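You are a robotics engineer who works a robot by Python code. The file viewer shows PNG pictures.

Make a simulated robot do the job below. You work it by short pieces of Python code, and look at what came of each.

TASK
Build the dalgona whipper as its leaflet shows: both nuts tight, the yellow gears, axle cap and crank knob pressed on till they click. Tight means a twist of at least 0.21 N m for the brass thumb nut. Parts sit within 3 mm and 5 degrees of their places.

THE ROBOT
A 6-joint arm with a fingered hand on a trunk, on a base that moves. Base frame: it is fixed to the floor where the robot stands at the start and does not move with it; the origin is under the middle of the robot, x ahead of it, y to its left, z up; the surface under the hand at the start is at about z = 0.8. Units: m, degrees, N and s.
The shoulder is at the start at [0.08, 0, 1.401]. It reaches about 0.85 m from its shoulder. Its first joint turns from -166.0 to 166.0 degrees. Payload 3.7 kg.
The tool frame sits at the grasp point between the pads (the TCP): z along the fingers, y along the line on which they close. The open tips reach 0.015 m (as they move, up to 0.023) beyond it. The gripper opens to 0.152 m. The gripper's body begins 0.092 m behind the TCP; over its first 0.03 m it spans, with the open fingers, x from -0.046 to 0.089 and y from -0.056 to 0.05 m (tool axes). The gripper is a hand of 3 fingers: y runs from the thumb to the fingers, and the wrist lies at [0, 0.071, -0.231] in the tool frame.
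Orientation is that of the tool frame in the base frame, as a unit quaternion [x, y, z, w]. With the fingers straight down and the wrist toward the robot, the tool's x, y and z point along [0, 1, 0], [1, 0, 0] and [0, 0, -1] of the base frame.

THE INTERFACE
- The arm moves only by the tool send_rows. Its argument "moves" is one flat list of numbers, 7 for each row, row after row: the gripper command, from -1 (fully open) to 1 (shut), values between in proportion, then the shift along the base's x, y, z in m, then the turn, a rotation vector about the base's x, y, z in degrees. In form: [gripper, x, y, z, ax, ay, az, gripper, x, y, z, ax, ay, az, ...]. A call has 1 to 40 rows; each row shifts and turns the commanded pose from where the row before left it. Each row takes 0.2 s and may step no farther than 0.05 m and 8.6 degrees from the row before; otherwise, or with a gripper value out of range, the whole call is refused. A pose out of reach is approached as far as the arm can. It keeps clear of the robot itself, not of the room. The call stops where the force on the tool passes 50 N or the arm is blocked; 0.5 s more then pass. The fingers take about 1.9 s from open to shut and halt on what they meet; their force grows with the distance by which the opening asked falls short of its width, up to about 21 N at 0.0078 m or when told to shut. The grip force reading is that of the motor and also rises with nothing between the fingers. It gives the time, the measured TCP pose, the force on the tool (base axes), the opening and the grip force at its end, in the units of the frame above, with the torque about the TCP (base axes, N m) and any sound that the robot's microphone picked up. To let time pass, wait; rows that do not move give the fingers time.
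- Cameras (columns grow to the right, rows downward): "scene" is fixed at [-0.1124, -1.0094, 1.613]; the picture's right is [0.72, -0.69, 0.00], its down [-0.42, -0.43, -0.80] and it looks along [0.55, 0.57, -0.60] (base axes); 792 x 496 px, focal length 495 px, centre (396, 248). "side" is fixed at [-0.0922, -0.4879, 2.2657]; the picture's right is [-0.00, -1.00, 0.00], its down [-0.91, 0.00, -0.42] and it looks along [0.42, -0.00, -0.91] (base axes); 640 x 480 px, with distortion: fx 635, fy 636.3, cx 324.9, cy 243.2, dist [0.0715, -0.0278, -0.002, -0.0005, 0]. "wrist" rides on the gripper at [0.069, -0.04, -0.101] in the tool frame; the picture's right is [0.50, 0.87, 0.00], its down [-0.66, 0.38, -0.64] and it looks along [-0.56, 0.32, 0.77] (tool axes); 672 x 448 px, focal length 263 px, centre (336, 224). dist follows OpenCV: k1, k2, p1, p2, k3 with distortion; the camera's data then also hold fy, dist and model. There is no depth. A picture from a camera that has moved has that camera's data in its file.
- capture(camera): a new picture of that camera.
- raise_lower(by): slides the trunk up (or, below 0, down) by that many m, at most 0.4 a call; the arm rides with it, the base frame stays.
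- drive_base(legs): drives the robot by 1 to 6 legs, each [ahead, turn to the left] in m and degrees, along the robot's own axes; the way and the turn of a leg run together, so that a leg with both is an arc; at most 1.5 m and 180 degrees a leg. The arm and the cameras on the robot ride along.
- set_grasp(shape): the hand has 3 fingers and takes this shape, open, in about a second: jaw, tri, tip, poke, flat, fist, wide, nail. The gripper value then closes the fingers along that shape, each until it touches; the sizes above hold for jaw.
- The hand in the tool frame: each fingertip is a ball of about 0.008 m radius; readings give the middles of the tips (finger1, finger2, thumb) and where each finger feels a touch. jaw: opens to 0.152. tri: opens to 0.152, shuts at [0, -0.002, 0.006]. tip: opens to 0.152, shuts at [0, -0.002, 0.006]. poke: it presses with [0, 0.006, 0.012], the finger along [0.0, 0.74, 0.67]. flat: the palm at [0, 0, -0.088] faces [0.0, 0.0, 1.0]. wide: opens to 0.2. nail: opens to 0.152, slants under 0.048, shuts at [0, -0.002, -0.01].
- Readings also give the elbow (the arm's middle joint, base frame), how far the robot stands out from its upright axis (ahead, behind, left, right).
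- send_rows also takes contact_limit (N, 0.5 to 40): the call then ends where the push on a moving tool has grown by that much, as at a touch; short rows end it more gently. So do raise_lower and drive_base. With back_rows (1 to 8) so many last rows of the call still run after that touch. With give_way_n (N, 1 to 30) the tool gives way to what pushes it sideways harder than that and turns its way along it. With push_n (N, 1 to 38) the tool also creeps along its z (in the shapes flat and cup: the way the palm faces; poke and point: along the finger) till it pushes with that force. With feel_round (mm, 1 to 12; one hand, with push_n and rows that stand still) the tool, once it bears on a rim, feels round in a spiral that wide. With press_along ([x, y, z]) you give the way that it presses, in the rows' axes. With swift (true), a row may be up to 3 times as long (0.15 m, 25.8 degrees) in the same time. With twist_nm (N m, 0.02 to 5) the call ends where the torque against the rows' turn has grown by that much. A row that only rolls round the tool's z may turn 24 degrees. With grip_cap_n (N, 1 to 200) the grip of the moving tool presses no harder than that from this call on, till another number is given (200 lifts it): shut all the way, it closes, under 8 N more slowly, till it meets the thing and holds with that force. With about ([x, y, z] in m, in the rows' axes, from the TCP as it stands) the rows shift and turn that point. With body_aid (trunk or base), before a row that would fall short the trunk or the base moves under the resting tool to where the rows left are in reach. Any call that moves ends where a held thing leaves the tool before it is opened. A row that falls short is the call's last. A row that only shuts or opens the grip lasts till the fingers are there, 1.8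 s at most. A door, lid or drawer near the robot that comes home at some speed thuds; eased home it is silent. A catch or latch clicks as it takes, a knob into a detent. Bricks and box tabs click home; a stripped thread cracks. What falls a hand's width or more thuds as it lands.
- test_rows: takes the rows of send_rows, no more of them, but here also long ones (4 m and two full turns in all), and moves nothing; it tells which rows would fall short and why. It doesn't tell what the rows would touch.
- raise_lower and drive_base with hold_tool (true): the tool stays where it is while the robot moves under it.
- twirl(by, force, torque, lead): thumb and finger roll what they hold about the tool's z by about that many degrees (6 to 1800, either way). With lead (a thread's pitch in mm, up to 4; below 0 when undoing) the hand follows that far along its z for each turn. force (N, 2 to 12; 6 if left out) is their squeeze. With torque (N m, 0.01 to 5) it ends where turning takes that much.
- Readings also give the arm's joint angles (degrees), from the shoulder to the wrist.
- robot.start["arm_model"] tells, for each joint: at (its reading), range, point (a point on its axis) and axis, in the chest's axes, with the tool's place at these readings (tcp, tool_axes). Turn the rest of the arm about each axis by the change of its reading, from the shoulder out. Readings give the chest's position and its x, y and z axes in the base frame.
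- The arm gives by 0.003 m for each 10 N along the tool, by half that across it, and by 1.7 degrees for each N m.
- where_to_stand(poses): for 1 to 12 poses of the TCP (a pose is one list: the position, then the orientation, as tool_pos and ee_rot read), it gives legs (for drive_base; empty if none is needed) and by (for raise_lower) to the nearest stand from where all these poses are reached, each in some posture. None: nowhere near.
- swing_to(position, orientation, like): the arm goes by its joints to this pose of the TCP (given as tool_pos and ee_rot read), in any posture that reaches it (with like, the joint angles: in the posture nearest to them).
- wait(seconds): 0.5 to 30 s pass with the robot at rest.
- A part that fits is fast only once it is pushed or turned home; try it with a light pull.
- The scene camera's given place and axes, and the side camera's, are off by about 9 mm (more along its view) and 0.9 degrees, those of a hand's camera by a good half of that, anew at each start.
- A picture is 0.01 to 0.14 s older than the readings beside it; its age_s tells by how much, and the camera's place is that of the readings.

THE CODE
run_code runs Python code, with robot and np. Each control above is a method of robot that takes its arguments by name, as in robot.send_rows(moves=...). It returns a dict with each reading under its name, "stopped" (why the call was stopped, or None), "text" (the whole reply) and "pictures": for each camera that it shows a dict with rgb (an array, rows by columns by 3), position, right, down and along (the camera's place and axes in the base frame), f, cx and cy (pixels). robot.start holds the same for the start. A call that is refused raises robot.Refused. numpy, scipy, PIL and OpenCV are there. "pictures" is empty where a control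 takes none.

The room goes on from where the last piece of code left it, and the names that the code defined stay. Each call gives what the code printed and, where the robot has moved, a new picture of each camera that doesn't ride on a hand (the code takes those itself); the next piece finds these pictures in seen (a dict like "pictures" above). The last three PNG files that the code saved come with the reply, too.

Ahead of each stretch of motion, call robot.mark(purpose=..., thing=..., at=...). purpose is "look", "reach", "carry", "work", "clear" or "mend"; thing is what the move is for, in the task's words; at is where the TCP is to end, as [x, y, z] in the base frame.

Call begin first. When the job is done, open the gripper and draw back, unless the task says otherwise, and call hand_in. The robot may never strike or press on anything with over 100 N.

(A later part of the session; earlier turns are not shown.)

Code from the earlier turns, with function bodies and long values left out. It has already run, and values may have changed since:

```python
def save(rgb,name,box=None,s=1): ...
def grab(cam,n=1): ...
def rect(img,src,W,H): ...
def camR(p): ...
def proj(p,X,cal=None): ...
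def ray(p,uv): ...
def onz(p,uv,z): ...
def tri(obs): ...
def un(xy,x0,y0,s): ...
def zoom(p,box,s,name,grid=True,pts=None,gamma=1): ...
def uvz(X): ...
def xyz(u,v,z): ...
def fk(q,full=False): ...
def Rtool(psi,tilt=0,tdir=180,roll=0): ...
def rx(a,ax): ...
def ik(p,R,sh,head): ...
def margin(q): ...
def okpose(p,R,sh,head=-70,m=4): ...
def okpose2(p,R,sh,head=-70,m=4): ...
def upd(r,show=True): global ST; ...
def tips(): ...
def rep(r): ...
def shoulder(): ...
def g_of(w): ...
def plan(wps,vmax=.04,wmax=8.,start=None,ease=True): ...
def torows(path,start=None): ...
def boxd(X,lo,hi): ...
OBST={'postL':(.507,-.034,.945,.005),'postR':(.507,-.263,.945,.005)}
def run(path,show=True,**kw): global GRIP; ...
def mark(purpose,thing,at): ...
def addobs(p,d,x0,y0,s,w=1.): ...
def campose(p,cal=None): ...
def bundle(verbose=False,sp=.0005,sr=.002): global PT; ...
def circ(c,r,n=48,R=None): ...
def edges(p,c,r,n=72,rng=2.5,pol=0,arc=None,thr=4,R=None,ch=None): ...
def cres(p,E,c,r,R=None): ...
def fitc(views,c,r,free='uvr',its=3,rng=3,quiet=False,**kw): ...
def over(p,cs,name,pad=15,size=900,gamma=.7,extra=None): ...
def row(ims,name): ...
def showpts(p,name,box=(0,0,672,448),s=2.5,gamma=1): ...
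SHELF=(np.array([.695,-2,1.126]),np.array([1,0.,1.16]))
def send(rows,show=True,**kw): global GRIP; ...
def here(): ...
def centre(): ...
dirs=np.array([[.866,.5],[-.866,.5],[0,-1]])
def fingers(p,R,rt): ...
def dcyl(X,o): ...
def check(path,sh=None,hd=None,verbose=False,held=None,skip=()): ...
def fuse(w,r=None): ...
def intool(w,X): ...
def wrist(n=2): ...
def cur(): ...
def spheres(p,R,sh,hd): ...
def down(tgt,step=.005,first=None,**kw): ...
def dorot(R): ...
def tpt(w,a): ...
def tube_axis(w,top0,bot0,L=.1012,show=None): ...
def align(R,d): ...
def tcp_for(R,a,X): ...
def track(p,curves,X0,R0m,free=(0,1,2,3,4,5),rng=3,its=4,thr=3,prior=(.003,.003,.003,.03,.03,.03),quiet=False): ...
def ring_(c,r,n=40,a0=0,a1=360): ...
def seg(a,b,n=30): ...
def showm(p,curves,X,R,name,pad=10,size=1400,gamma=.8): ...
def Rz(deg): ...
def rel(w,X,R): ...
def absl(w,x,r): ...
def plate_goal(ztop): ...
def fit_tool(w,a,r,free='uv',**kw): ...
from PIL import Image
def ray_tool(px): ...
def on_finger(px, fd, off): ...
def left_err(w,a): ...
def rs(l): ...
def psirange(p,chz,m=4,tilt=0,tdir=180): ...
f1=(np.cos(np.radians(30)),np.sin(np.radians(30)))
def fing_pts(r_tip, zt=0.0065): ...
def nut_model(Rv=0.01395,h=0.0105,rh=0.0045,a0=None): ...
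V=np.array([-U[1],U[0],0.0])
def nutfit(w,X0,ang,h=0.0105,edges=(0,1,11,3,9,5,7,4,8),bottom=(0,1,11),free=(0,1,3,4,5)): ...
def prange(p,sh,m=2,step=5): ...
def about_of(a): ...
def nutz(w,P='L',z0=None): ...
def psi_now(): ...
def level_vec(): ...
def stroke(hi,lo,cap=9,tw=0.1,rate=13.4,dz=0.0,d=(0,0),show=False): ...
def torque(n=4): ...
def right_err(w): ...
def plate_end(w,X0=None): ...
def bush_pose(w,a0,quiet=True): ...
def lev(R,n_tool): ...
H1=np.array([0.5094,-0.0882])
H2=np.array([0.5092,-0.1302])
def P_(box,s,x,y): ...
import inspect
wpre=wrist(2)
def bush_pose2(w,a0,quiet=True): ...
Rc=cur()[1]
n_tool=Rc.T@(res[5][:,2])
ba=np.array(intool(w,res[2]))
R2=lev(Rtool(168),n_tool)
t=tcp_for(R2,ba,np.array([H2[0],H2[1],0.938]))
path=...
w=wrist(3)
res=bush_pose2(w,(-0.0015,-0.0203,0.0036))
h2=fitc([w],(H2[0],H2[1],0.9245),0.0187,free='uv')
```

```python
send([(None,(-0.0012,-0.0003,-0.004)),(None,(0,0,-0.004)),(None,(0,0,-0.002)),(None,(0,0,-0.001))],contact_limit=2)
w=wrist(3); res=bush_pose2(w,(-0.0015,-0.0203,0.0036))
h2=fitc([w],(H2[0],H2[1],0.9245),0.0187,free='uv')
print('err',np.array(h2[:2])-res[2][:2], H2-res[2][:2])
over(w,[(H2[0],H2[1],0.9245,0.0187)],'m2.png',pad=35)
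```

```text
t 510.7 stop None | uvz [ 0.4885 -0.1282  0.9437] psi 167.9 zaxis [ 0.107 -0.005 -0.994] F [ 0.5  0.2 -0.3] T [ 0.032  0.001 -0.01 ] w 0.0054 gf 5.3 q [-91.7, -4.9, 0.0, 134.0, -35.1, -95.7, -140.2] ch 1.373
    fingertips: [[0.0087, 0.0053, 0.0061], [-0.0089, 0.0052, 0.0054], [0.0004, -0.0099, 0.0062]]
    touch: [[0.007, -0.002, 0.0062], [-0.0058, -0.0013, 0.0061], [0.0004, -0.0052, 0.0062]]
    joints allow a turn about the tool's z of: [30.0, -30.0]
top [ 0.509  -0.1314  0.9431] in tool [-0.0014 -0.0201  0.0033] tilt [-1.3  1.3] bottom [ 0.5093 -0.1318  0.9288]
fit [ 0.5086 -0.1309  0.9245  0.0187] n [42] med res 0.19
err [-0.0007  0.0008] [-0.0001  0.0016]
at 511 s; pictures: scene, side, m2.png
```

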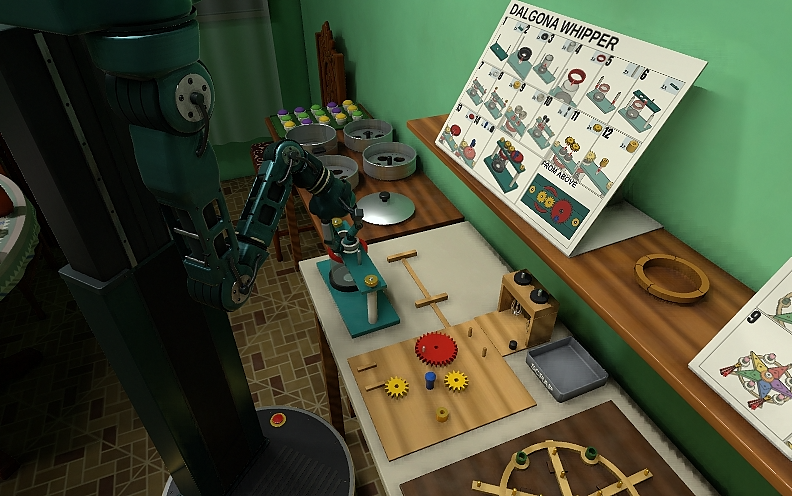

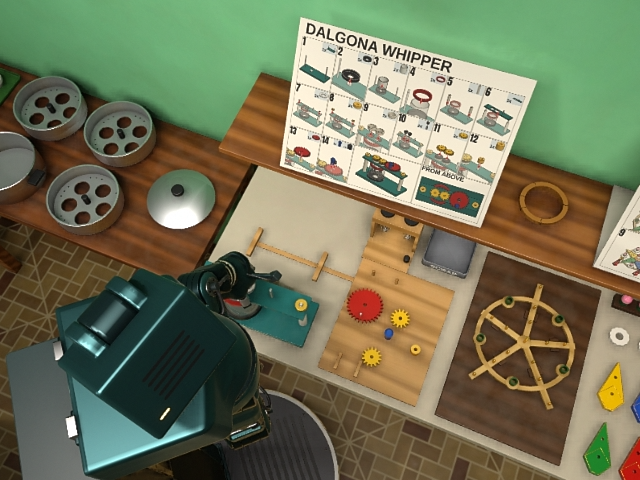

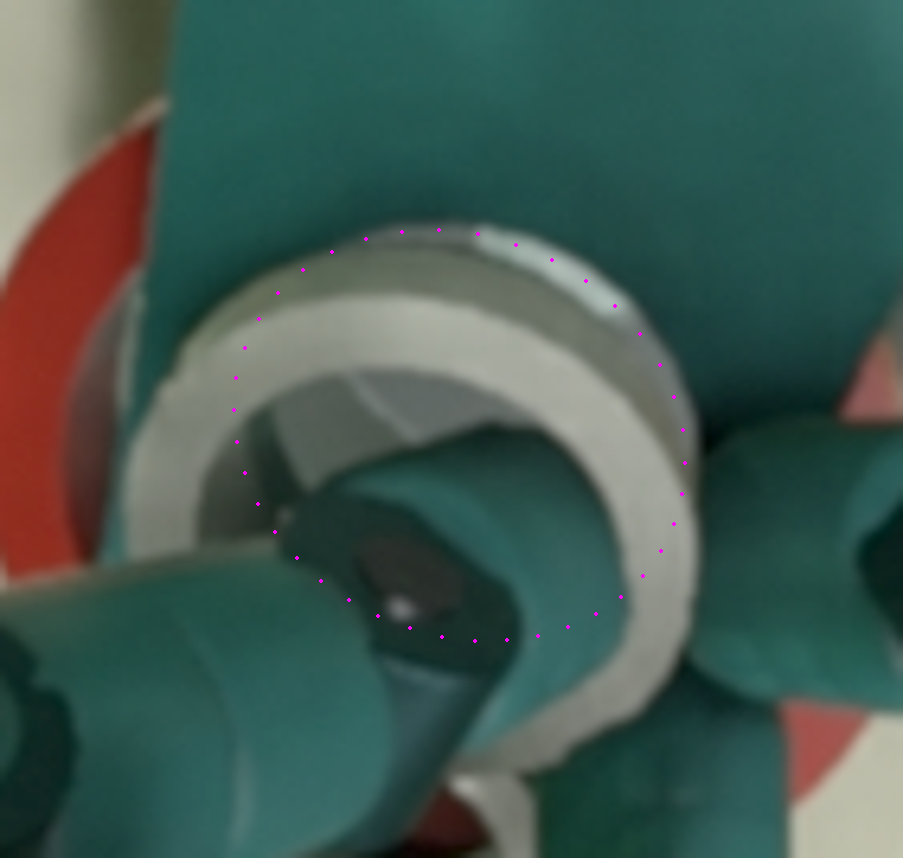

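```python
send([(None,(-0.0006,0.0005,-0.001))]+[(None,(0,0,-0.001))]*4,contact_limit=1.8)
w=wrist(3); res=bush_pose2(w,(-0.0015,-0.0203,0.0036))
print('err', H2-res[2][:2])
showm(w,*res[3:],'m.png',size=900,pad=35)
```

```text
t 512.2 stop None | uvz [ 0.4896 -0.1278  0.9402] psi 167.9 zaxis [ 0.107 -0.005 -0.994] F [-0.6  0.2  0.8] T [-0.006 -0.013  0.   ] w 0.0051 gf 5.5 q [-91.9, -5.3, 0.0, 133.2, -35.2, -94.7, -139.4] ch 1.373
    fingertips: [[0.0082, 0.0051, 0.0046], [-0.0085, 0.0051, 0.0054], [0.0011, -0.0081, 0.0052]]
    touch: [[0.0053, -0.0001, 0.0047], [-0.0043, 0.0003, 0.0057], [0.0014, -0.0039, 0.0047]]
    joints allow a turn about the tool's z of: [30.0, -30.0]
top [ 0.5086 -0.1297  0.9377] in tool [-0.0019 -0.0189  0.0043] tilt [-1.8  2.9] bottom [ 0.509  -0.1304  0.9234]
err [0.0002 0.0002]
at 512 s; pictures: scene, side, m.png
```

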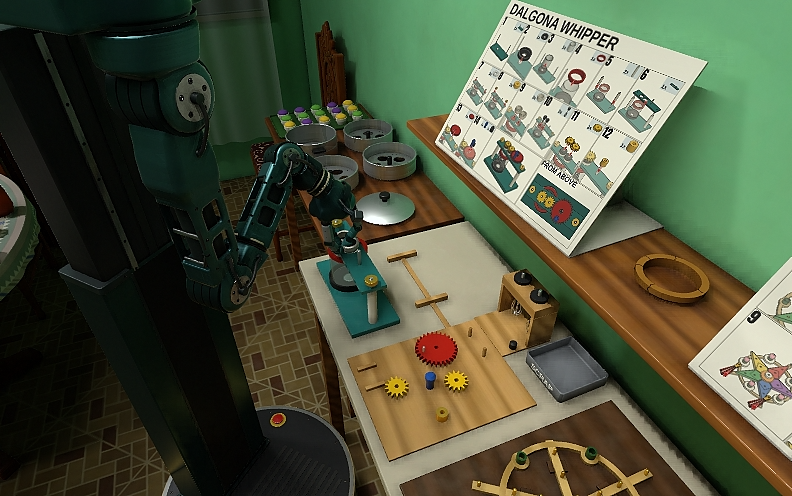

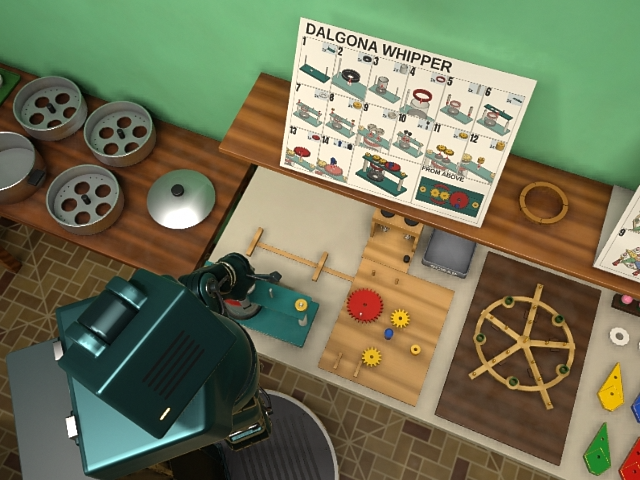

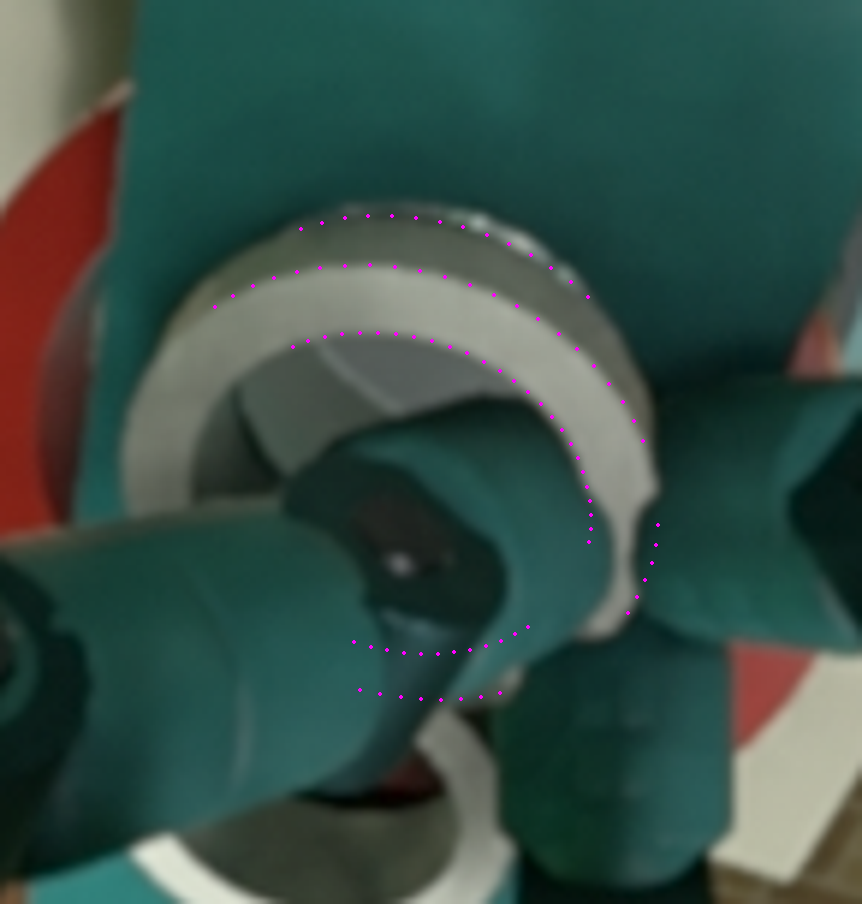

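```python
g=g_of(0.019)
mark('clear','second white bushing',(0.489,-0.128,0.965))
send([(g,(0,0,0))])
r=send([(g,(0,0,0.008)),(g,(-0.001,0,0.012)),(g,(-0.002,0,0.008))])
w=wrist(3); wbb=w
c=fitc([w],(H2[0],H2[1],0.9325),0.0207,free='uvz'); c2=fitc([w],(H2[0],H2[1],0.9325),0.0154,free='uvz')
over(w,[(H2[0],H2[1],0.9325,0.0207),(H1[0],H1[1],0.9325,0.0207)],'m2.png',pad=35)
```

```text
t 513.6 stop None | uvz [ 0.4894 -0.1278  0.9405] psi 167.9 zaxis [ 0.107 -0.005 -0.994] F [-0.6 -0.2  0.2] T [-0.008 -0.035  0.   ] w 0.0202 gf 0.1 q [-91.9, -5.3, 0.0, 133.2, -35.2, -94.8, -139.4] ch 1.373
    mean force: [-0.15, -0.09, 0.04]
    fingertips: [[0.0147, 0.0083, 0.0054], [-0.0146, 0.0081, 0.0064], [-0.0001, -0.0164, 0.0063]]
    joints allow a turn about the tool's z of: [30.0, -30.0]
t 514.7 stop None | uvz [ 0.4848 -0.1287  0.9675] psi 167.9 zaxis [ 0.108 -0.006 -0.994] F [-0.2 -0.5 -0.1] T [ 0.013 -0.006 -0.04 ] w 0.0208 gf 0.1 q [-92.4, -2.8, 0.0, 137.5, -36.1, -100.6, -143.1] ch 1.373
    fingertips: [[0.0165, 0.0097, 0.0061], [-0.0148, 0.0091, 0.0063], [-0.0001, -0.0185, 0.0061]]
    joints allow a turn about the tool's z of: [20.0, -30.0]
fit [ 0.5088 -0.1321  0.9336  0.0207] n [52] med res 0.26
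fit [ 0.5104 -0.1288  0.929   0.0154] n [33] med res 0.28
at 515 s; pictures: scene, side, m2.png
```

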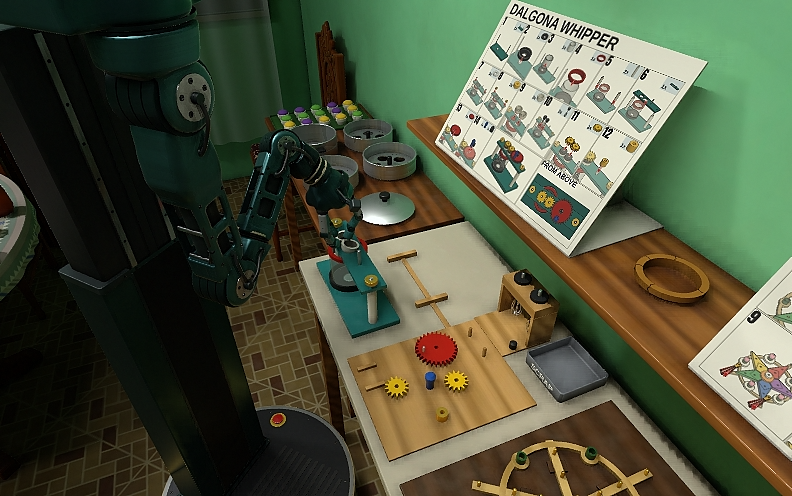

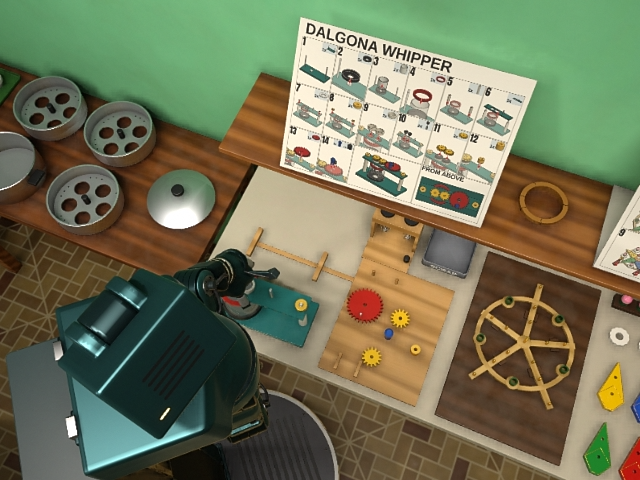

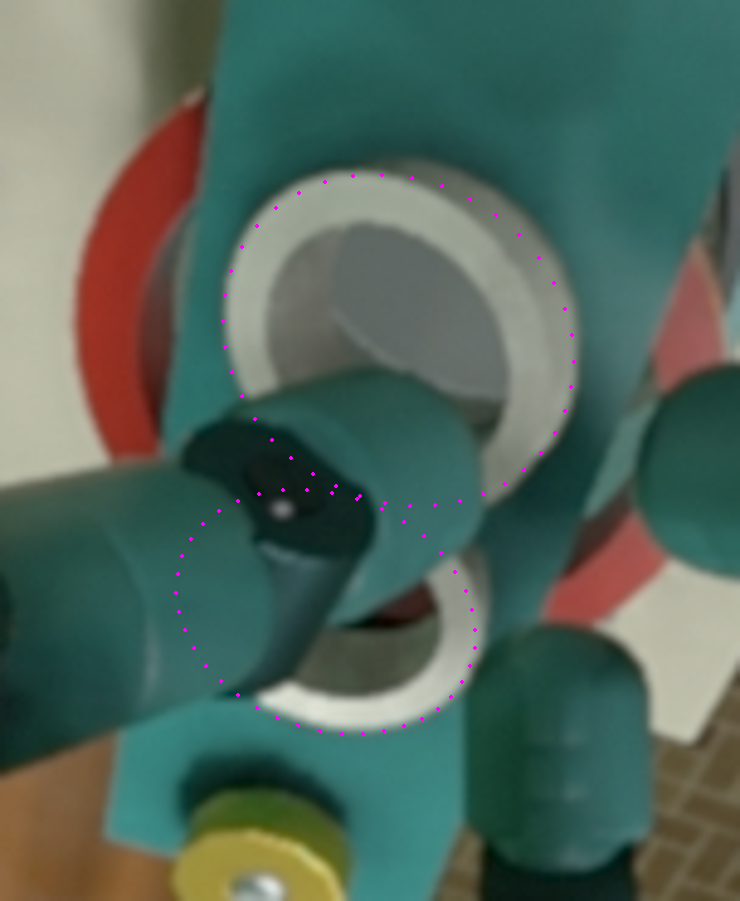

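```python
from scipy.spatial.transform import Rotation as Ro
def bush_free(w,X0u,R0,C,free=(0,1,2,3,4)):
    X,Rm=track(w,C,xyz(*X0u),R0,free=free,rng=3,its=6,prior=(0.005,0.005,0.005,0.3,0.3,0.3))[:2]
    top=uvz(X); n=uvz(Rm[:,2]); print('top',np.round(top,4),'tilt',np.round(np.degrees(np.arcsin(n[:2])),1),'bottom',np.round(top-0.0143*n,4)); return X,Rm
C=[ring_((0,0,0),0.0207,40,130,380),ring_((0,0,0),0.0154,36,150,380),ring_((0,0,-0.008),0.0207,14,190,260),ring_((0,0,-0.0143),0.0154,14,5,95)]
R0=Ro.from_rotvec(np.radians(12)*V).as_matrix()@Rz(0)
X,Rm=bush_free(w,(0.511,-0.131,0.936),R0,C)
showm(w,C,X,Rm,'m.png',size=900,pad=25)
sc=grab('scene',5); zoom(sc,(325,220,375,265),18,'z3.png',grid=False,gamma=0.7)
```

```text
track n [86] / 104 med 0.11 d [-0.7  0.5 -0.3 -3.6 51.   0. ]
top [ 0.5101 -0.1308  0.9357] tilt [14.7  1.2] bottom [ 0.5065 -0.1311  0.9219]
at 515 s; pictures: m.png, z3.png
```

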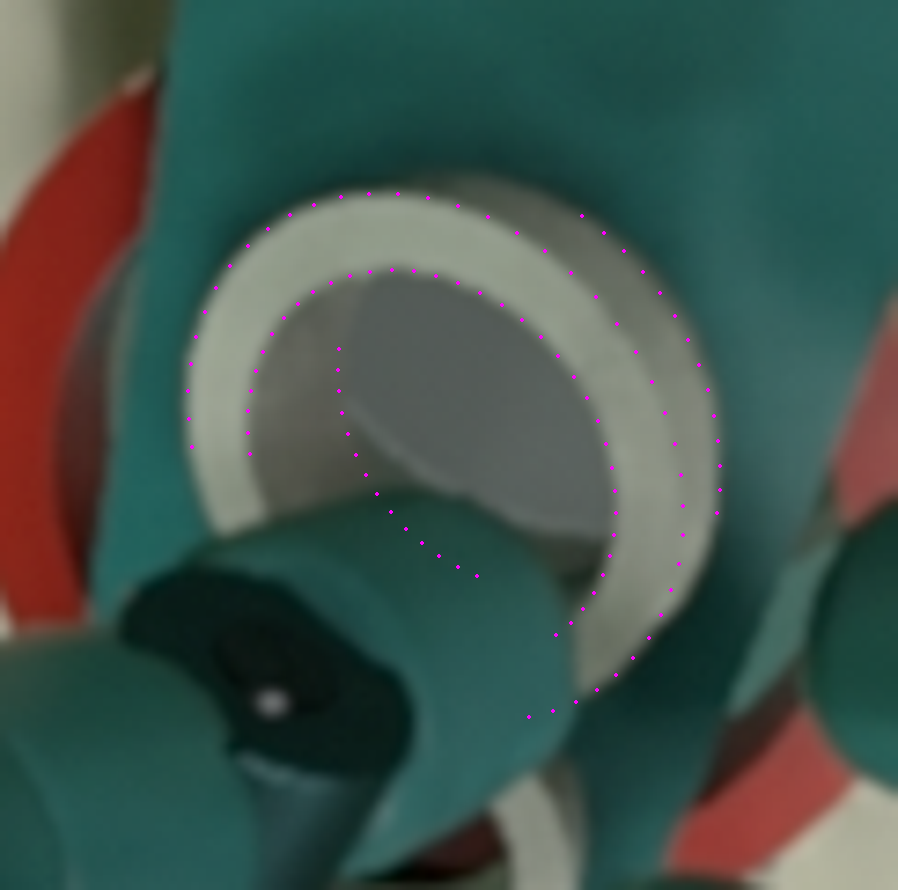

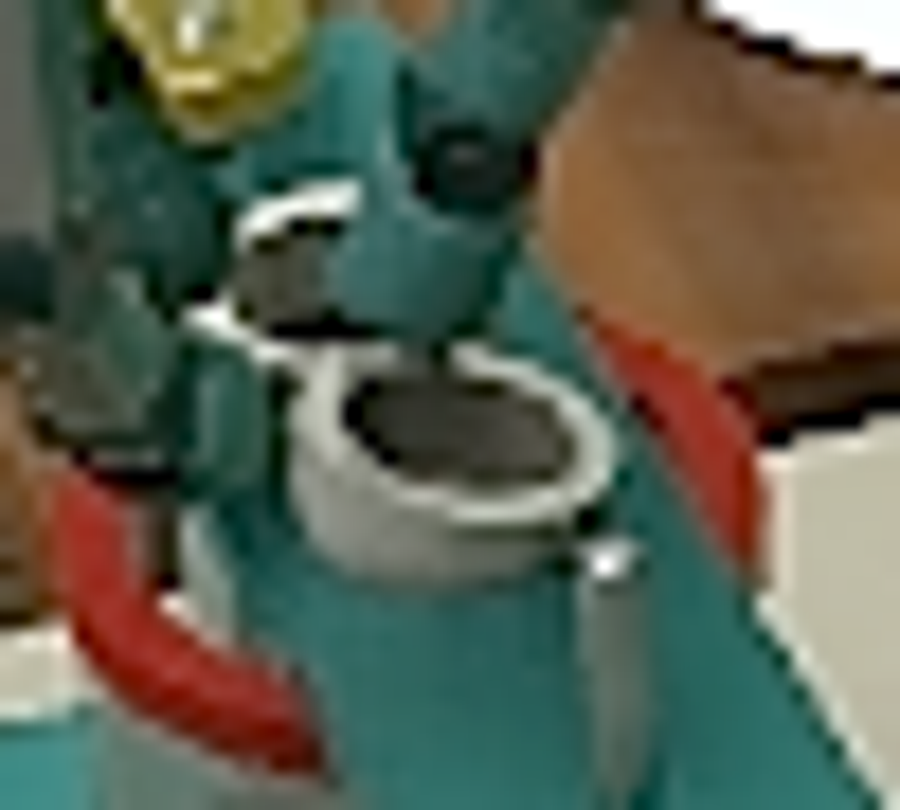

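```python
w=wrist(4)
C=[ring_((0,0,0),0.0207,40,130,380),ring_((0,0,0),0.0154,36,150,380),ring_((0,0,-0.008),0.0207,14,170,250),ring_((0,0,-0.0143),0.0154,8,-30,25)]
X,Rm=bush_free(w,(0.5101,-0.1308,0.9357),Rm,C)
zoom(w,(240,90,372,240),7,'z.png',grid=False,gamma=0.6)
h=fitc([w],(H1[0],H1[1],0.9325),0.0207,free='uv')
sd=grab('side',5); zoom(sd,(205,262,265,322),15,'z3.png',grid=False,gamma=0.7)
```

```text
track n [89] / 98 med 0.12 d [ 0.1 -0.   0.1 10.   0.5  0. ]
top [ 0.5102 -0.1308  0.9358] tilt [14.9  0.7] bottom [ 0.5065 -0.131   0.922 ]
fit [ 0.5088 -0.0895  0.9325  0.0207] n [38] med res 0.11
at 515 s; pictures: z.png, z3.png
```

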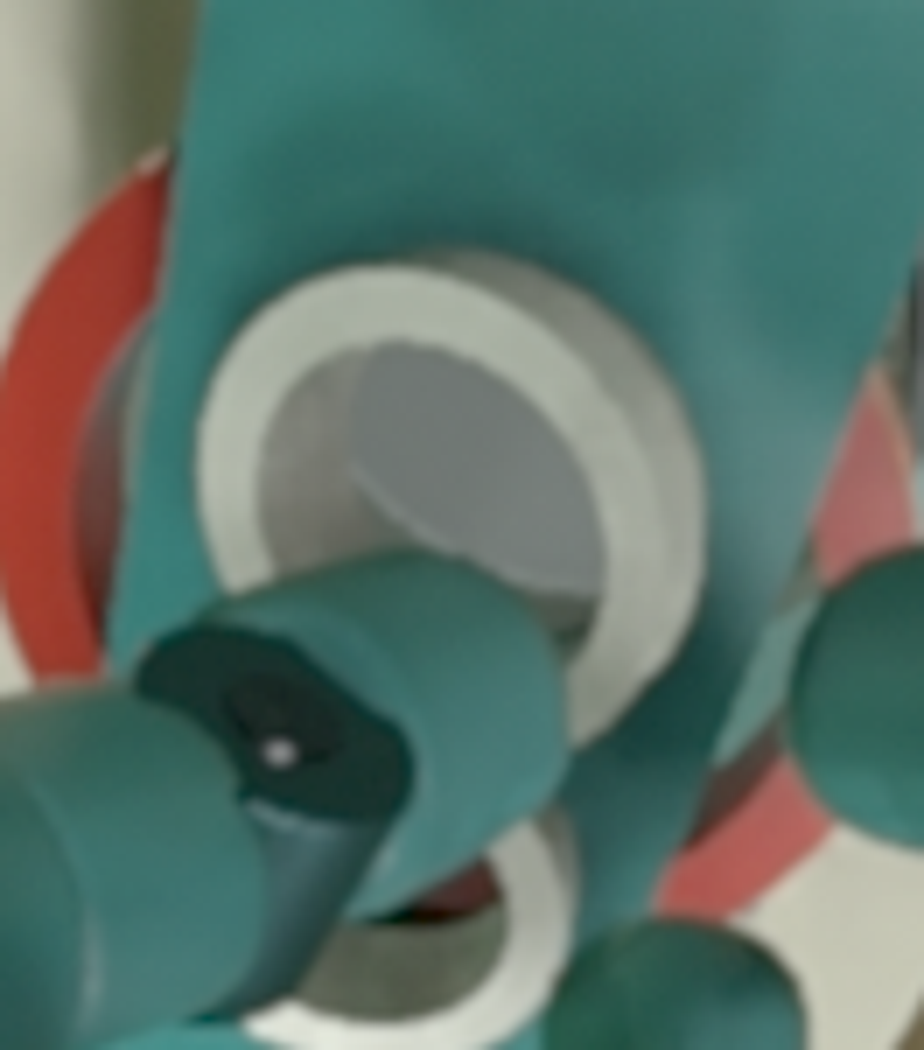

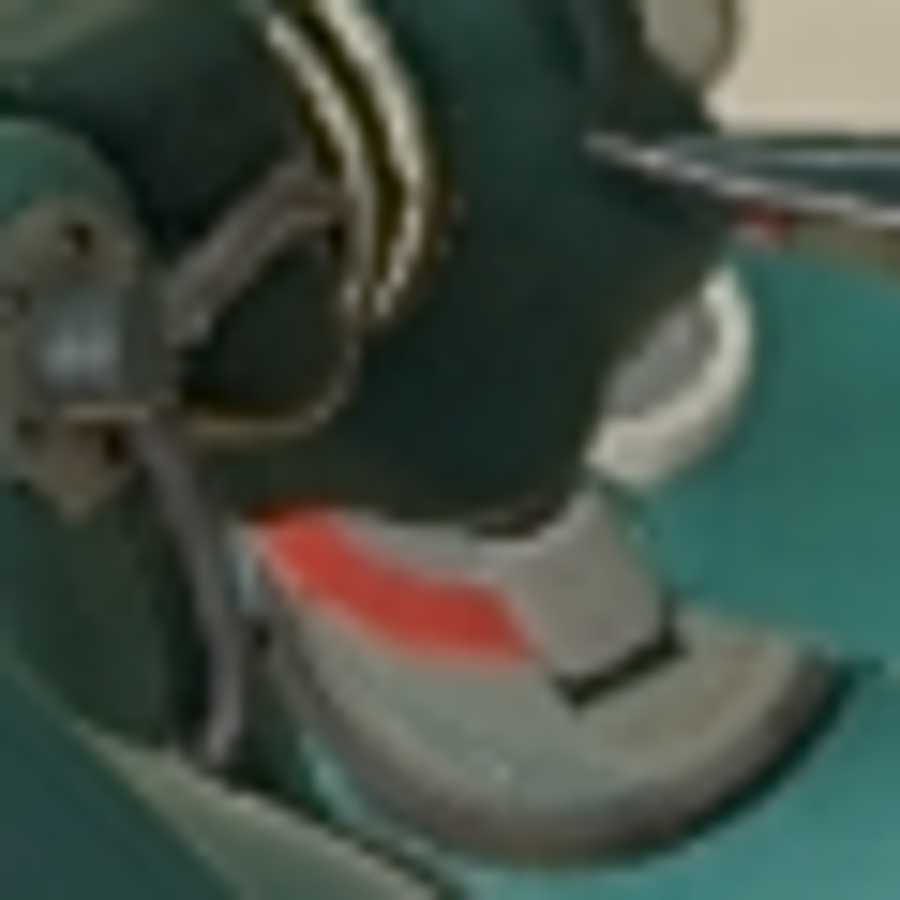

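```python
mark('mend','second white bushing, cocked in its hole',(0.476,-0.127,0.948))
th=np.array(tpt(w,np.array([-0.0001,-0.018,0.0061]))); print(th)
d=np.array([0.4928,-0.1310,0.9545])-th; print(d)
send([(None,(d[0]*0.7,d[1]*0.7,d[2]*0.4)),(None,(d[0]*0.3,d[1]*0.3,d[2]*0.6))])
send([(None,(0,0,-0.001))]*8,contact_limit=1.5)
w=wrist(3); X,Rm=bush_free(w,uvz(X),Rm,C)
print(tpt(w,np.array([-0.0001,-0.018,0.0061])))
zoom(w,(240,110,372,260),7,'z.png',grid=False,gamma=0.6)
```

```text
[ 0.5033 -0.1326  0.963 ]
[-0.0105  0.0016 -0.0085]
t 515.5 stop None | uvz [ 0.4743 -0.1255  0.9585] psi 167.9 zaxis [ 0.107 -0.005 -0.994] F [-0.1  1.6  0.9] T [-0.021 -0.029 -0.02 ] w 0.0208 gf 0.2 q [-94.6, -4.9, 0.0, 137.4, -37.1, -99.8, -140.5] ch 1.373
    fingertips: [[0.0165, 0.0097, 0.0061], [-0.0148, 0.0091, 0.0063], [-0.0001, -0.0185, 0.0061]]
    joints allow a turn about the tool's z of: [30.0, -30.0]
t 517.8 stop stopped in row 8: the force on the tool changed by as much as was asked; the commanded pose now lies on the row's line, as far along as the tool got | uvz [ 0.4743 -0.1251  0.9524] psi 167.9 zaxis [ 0.107 -0.005 -0.994] F [-0.1 -0.   0.7] T [-0.035  0.008  0.02 ] w 0.0198 gf 0.1 q [-94.6, -5.4, 0.0, 136.5, -36.9, -98.6, -139.6] ch 1.373
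    fingertips: [[0.0165, 0.0097, 0.0061], [-0.0148, 0.0091, 0.0063], [-0.0001, -0.0185, 0.0061]]
    joints allow a turn about the tool's z of: [30.0, -30.0]
    stopped in row 8: the force on the tool changed by as much as was asked; the commanded pose now lies on the row's line, as far along as the tool got
track n [80] / 98 med 0.21 d [ -0.2   0.4   0.9   2.7 -30.8   0. ]
top [ 0.5098 -0.1305  0.9367] tilt [13.3 -0.1] bottom [ 0.5065 -0.1305  0.9228]
[ 0.4935 -0.1296  0.9484]
at 518 s; pictures: scene, side, z.png
```

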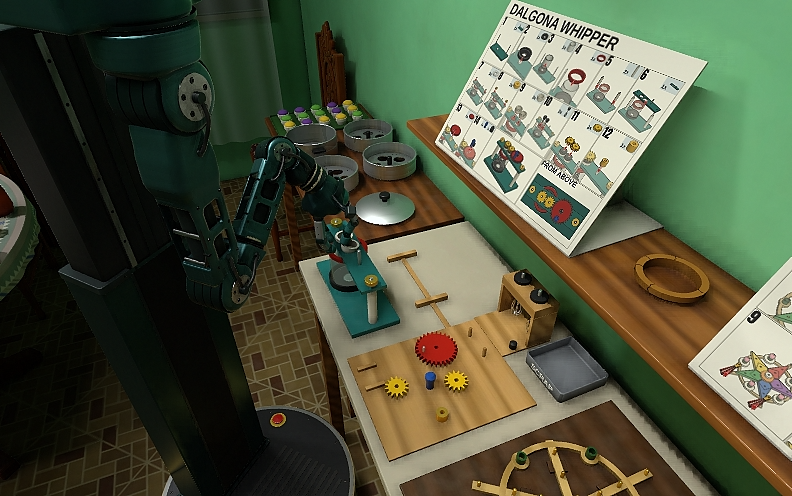

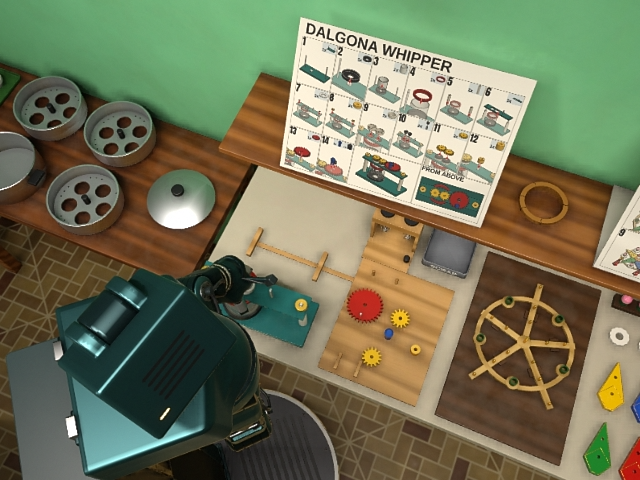

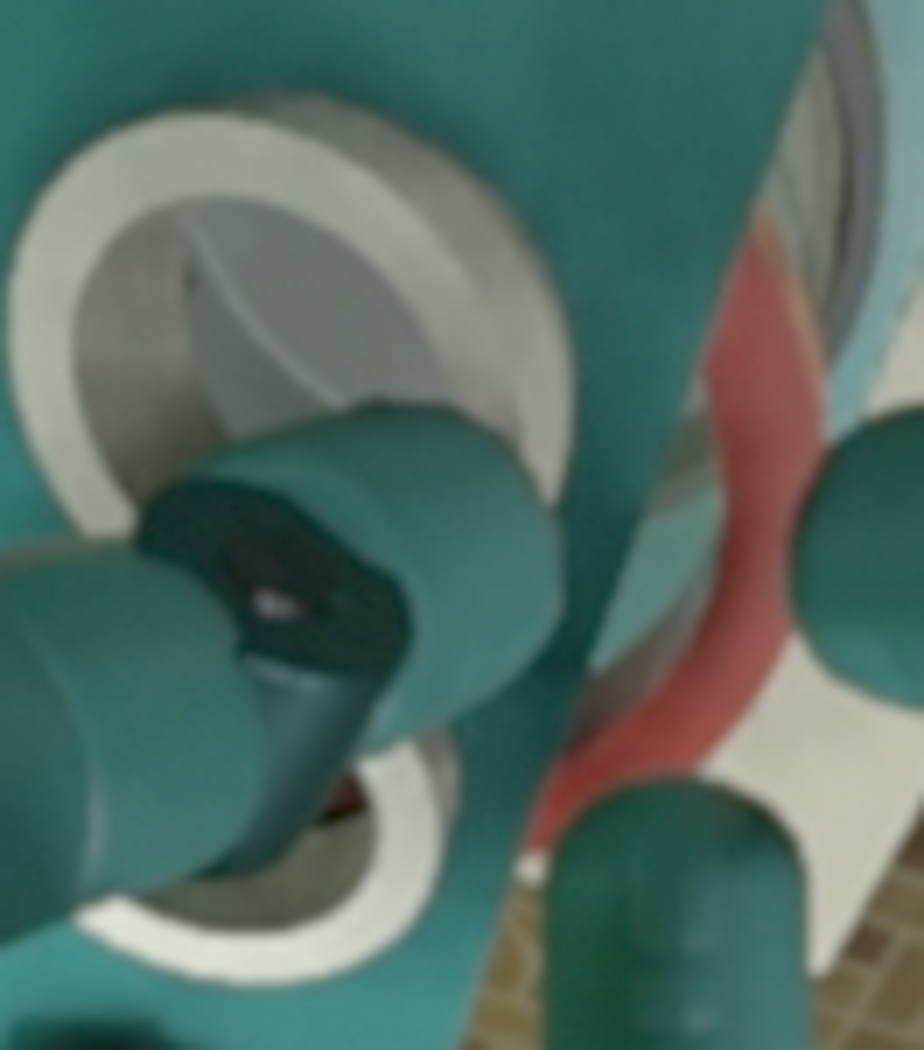

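```python
send([(None,(0,0,0))]*2+[(None,(0.0005,0,0))]*3+[(None,(0,0,0))]*5,push_n=3,press_along=[0,0,-1])
w=wrist(3)
zoom(w,(240,110,372,260),7,'z.png',grid=False,gamma=0.6)
print(tpt(w,np.array([-0.0001,-0.018,0.0061])))
```

```text
t 520.1 stop None | uvz [ 0.4772 -0.1255  0.9441] psi 167.9 zaxis [ 0.108 -0.006 -0.994] F [ 0.2 -0.6  1.6] T [-0.006 -0.013 -0.02 ] w 0.0196 gf 0.0 q [-94.2, -6.2, 0.0, 135.0, -36.6, -96.6, -138.4] ch 1.373
    mean force: [0.27, -0.07, 0.33]
    fingertips: [[0.0165, 0.0097, 0.0061], [-0.0148, 0.0091, 0.0063], [-0.0002, -0.0173, 0.006]]
    touch: [-, -, [-0.0003, -0.0159, 0.0141]]
    joints allow a turn about the tool's z of: [30.0, -30.0]
[ 0.4957 -0.1294  0.9397]
at 520 s; pictures: scene, side, z.png
```

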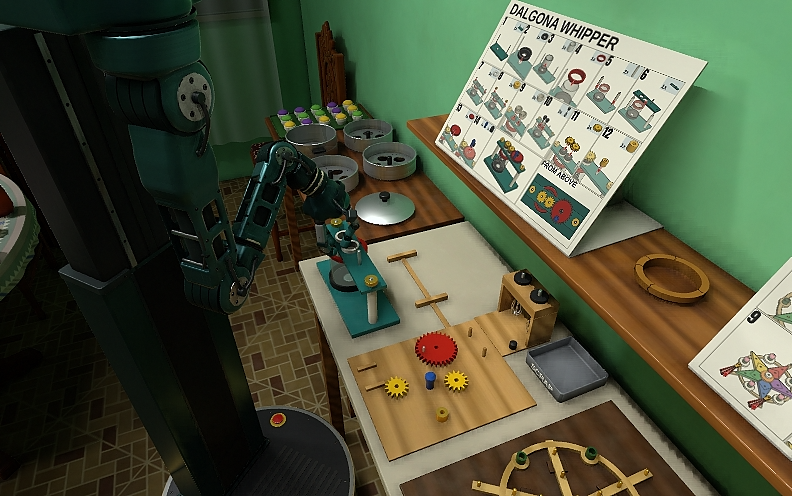

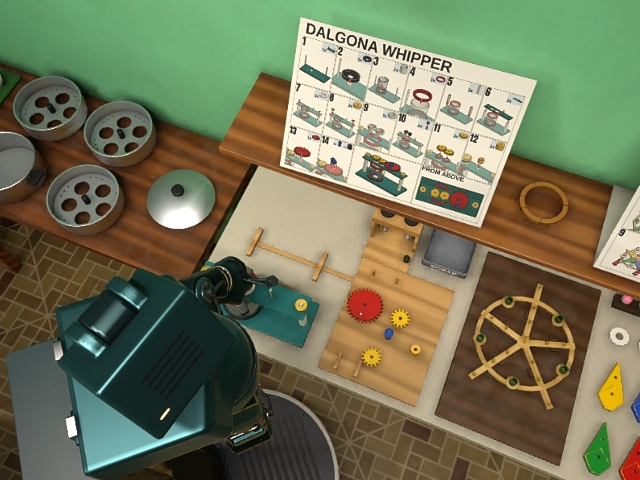

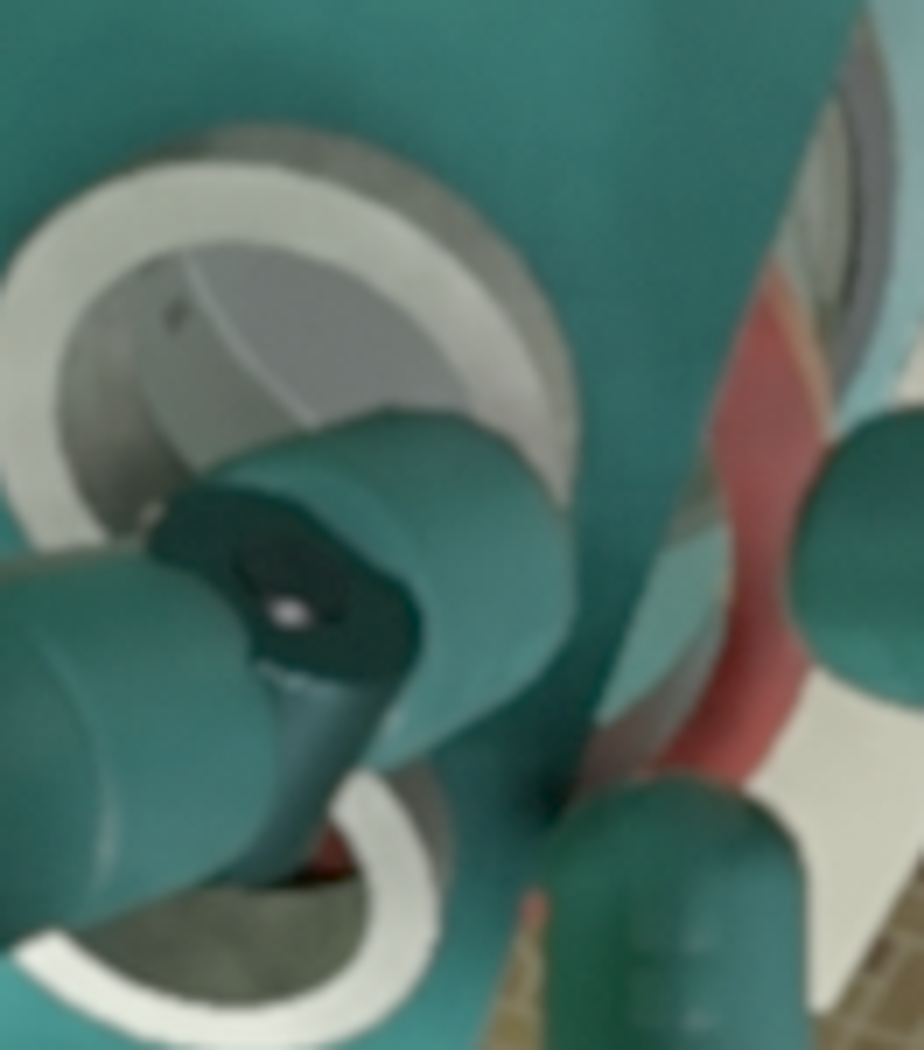

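```python
C2=[ring_((0,0,0),0.0207,40,205,400),ring_((0,0,0),0.0154,36,215,390),ring_((0,0,-0.008),0.0207,14,200,270)]
X,Rm=bush_free(w,(0.509,-0.1305,0.9325),Rz(0),C2)
showm(w,C2,X,Rm,'m.png',size=800,pad=25)
h=fitc([w],(H1[0],H1[1],0.9325),0.0207,free='uv')
```

```text
track n [90] / 90 med 0.11 d [ 1.9  0.9 -2.  -2.  -6.5  0. ]
top [ 0.5104 -0.129   0.9305] tilt [-0.4 -0. ] bottom [ 0.5105 -0.129   0.9162]
fit [ 0.5095 -0.0886  0.9325  0.0207] n [41] med res 0.10
at 520 s; pictures: m.png
```

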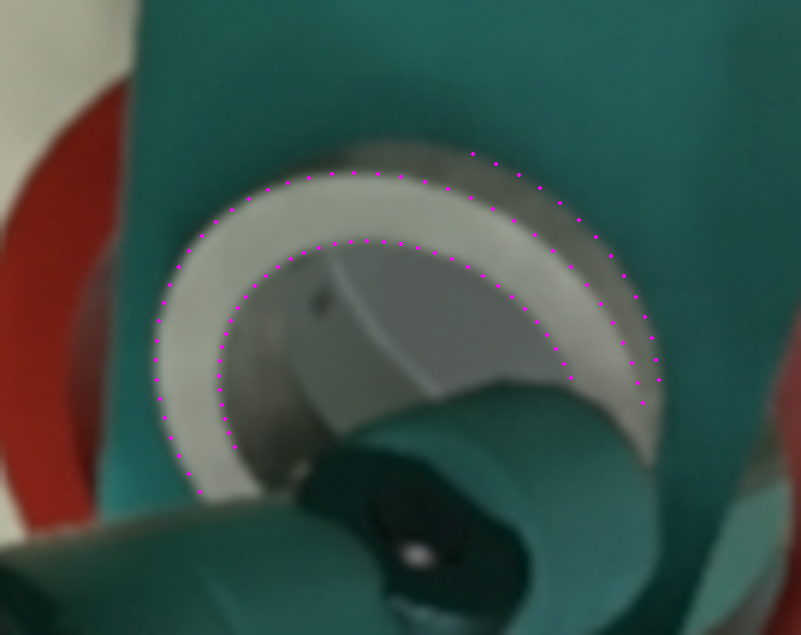

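```python
OBST['bush2']=(H2[0],H2[1],0.9325,0.0207)
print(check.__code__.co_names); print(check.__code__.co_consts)
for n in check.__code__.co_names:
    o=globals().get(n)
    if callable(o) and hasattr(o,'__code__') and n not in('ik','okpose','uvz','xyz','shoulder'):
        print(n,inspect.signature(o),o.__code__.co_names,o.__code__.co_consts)
print(SHELF)
Image.fromarray(np.clip(wpre['rgb'],0,255).astype(np.uint8)).resize((1344,896),Image.LANCZOS).save('w.png')
```

```text
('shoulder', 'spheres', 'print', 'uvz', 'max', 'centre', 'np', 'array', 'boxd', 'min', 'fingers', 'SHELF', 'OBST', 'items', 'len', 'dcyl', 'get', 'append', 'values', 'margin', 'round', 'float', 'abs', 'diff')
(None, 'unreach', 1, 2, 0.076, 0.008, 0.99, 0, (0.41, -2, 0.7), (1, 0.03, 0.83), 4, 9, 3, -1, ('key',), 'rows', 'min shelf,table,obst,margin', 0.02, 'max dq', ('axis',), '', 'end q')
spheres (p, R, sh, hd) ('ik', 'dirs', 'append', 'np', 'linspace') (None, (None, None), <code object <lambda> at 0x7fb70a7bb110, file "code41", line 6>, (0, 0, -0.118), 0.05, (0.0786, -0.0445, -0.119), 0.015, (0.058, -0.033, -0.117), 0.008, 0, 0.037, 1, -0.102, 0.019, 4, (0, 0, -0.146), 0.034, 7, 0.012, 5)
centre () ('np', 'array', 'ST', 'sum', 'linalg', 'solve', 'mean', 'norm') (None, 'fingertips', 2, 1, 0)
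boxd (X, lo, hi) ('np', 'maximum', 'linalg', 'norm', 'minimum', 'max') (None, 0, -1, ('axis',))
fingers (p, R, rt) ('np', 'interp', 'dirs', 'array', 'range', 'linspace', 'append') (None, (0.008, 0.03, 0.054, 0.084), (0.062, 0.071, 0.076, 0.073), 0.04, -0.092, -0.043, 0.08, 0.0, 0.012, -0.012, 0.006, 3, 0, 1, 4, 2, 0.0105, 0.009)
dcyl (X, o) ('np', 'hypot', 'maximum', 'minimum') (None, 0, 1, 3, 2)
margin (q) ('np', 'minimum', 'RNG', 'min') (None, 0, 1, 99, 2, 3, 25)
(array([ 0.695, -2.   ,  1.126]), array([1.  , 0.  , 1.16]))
at 520 s; pictures: w.png
```

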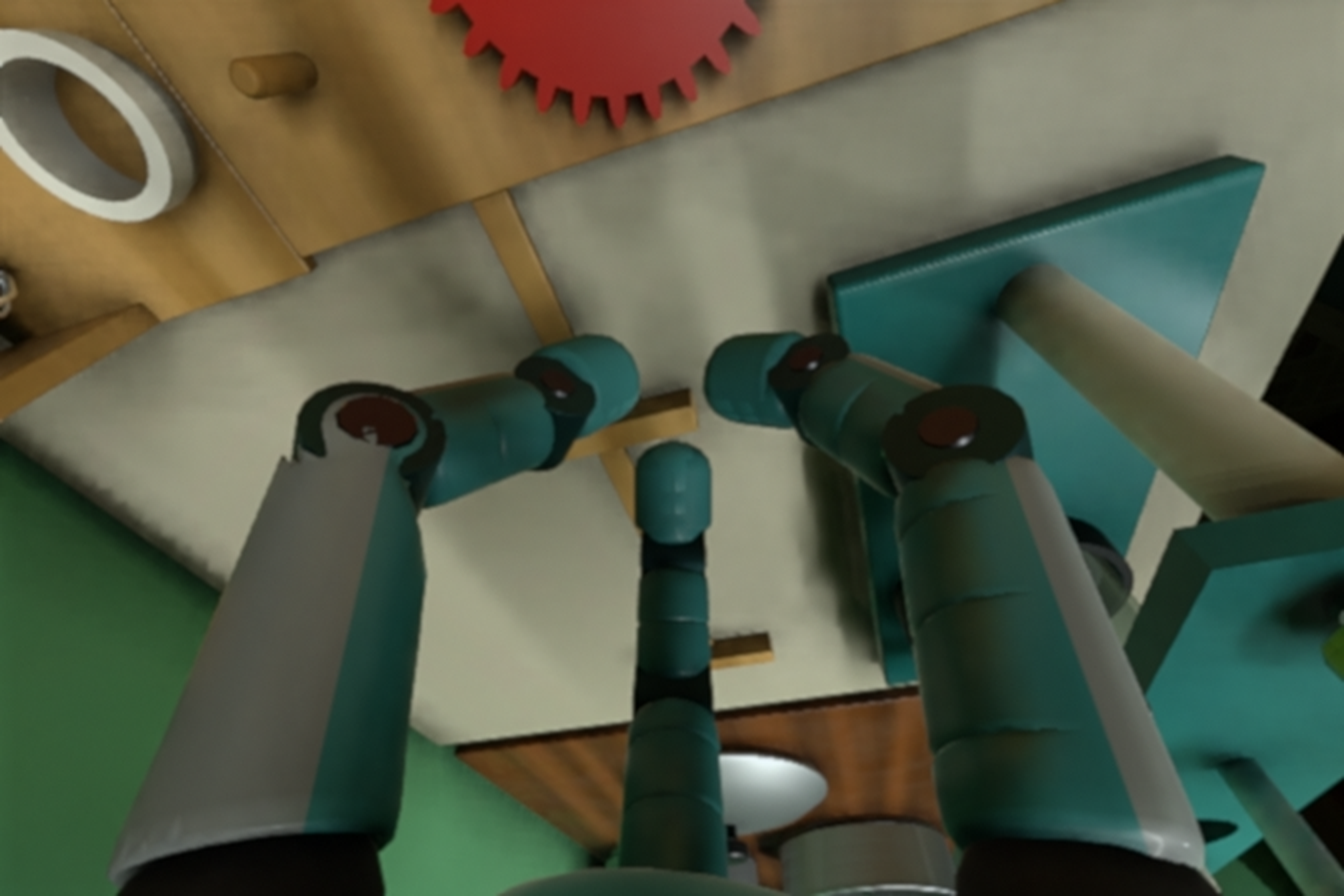

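```python
for nm,px in [('distal',(805,357)),('mid',(948,425))]: print(nm,np.round(on_finger((px[0]/2,px[1]/2),f1,0.011),4))
for nm,px in [('distal',(558,380)),('mid',(376,421))]: print(nm,np.round(on_finger((px[0]/2,px[1]/2),(0,-1),0.011),4))
p,R=cur()
F=fingers(p,R,0.018); print(type(F),len(F),F[0])
S=spheres(p,R,shoulder()[0],-70.5); print(type(S),len(S)); print(S[0][:3] if isinstance(S[0],list) else S[0]); print(dirs)
```

```text
distal [ 0.0357 -0.0111]
mid [ 0.0505 -0.0423]
distal [ 0.0317 -0.0162]
mid [ 0.0534 -0.0433]
<class 'list'> 36 (array([ 0.3588, -0.2996,  1.0326]), 0.0105)
<class 'tuple'> 2
[array([ -94.0597,   -6.2639,    0.    ,  134.9535, -177.4879,  -65.4979, -167.3192]), array([-94.0597,  -6.2639,   0.    , 134.9535,   2.5121,  65.4979,  12.6808])]
[[ 0.866  0.5  ]
 [-0.866  0.5  ]
 [ 0.    -1.   ]]
at 520 s; pictures: none, as the robot has not moved
```

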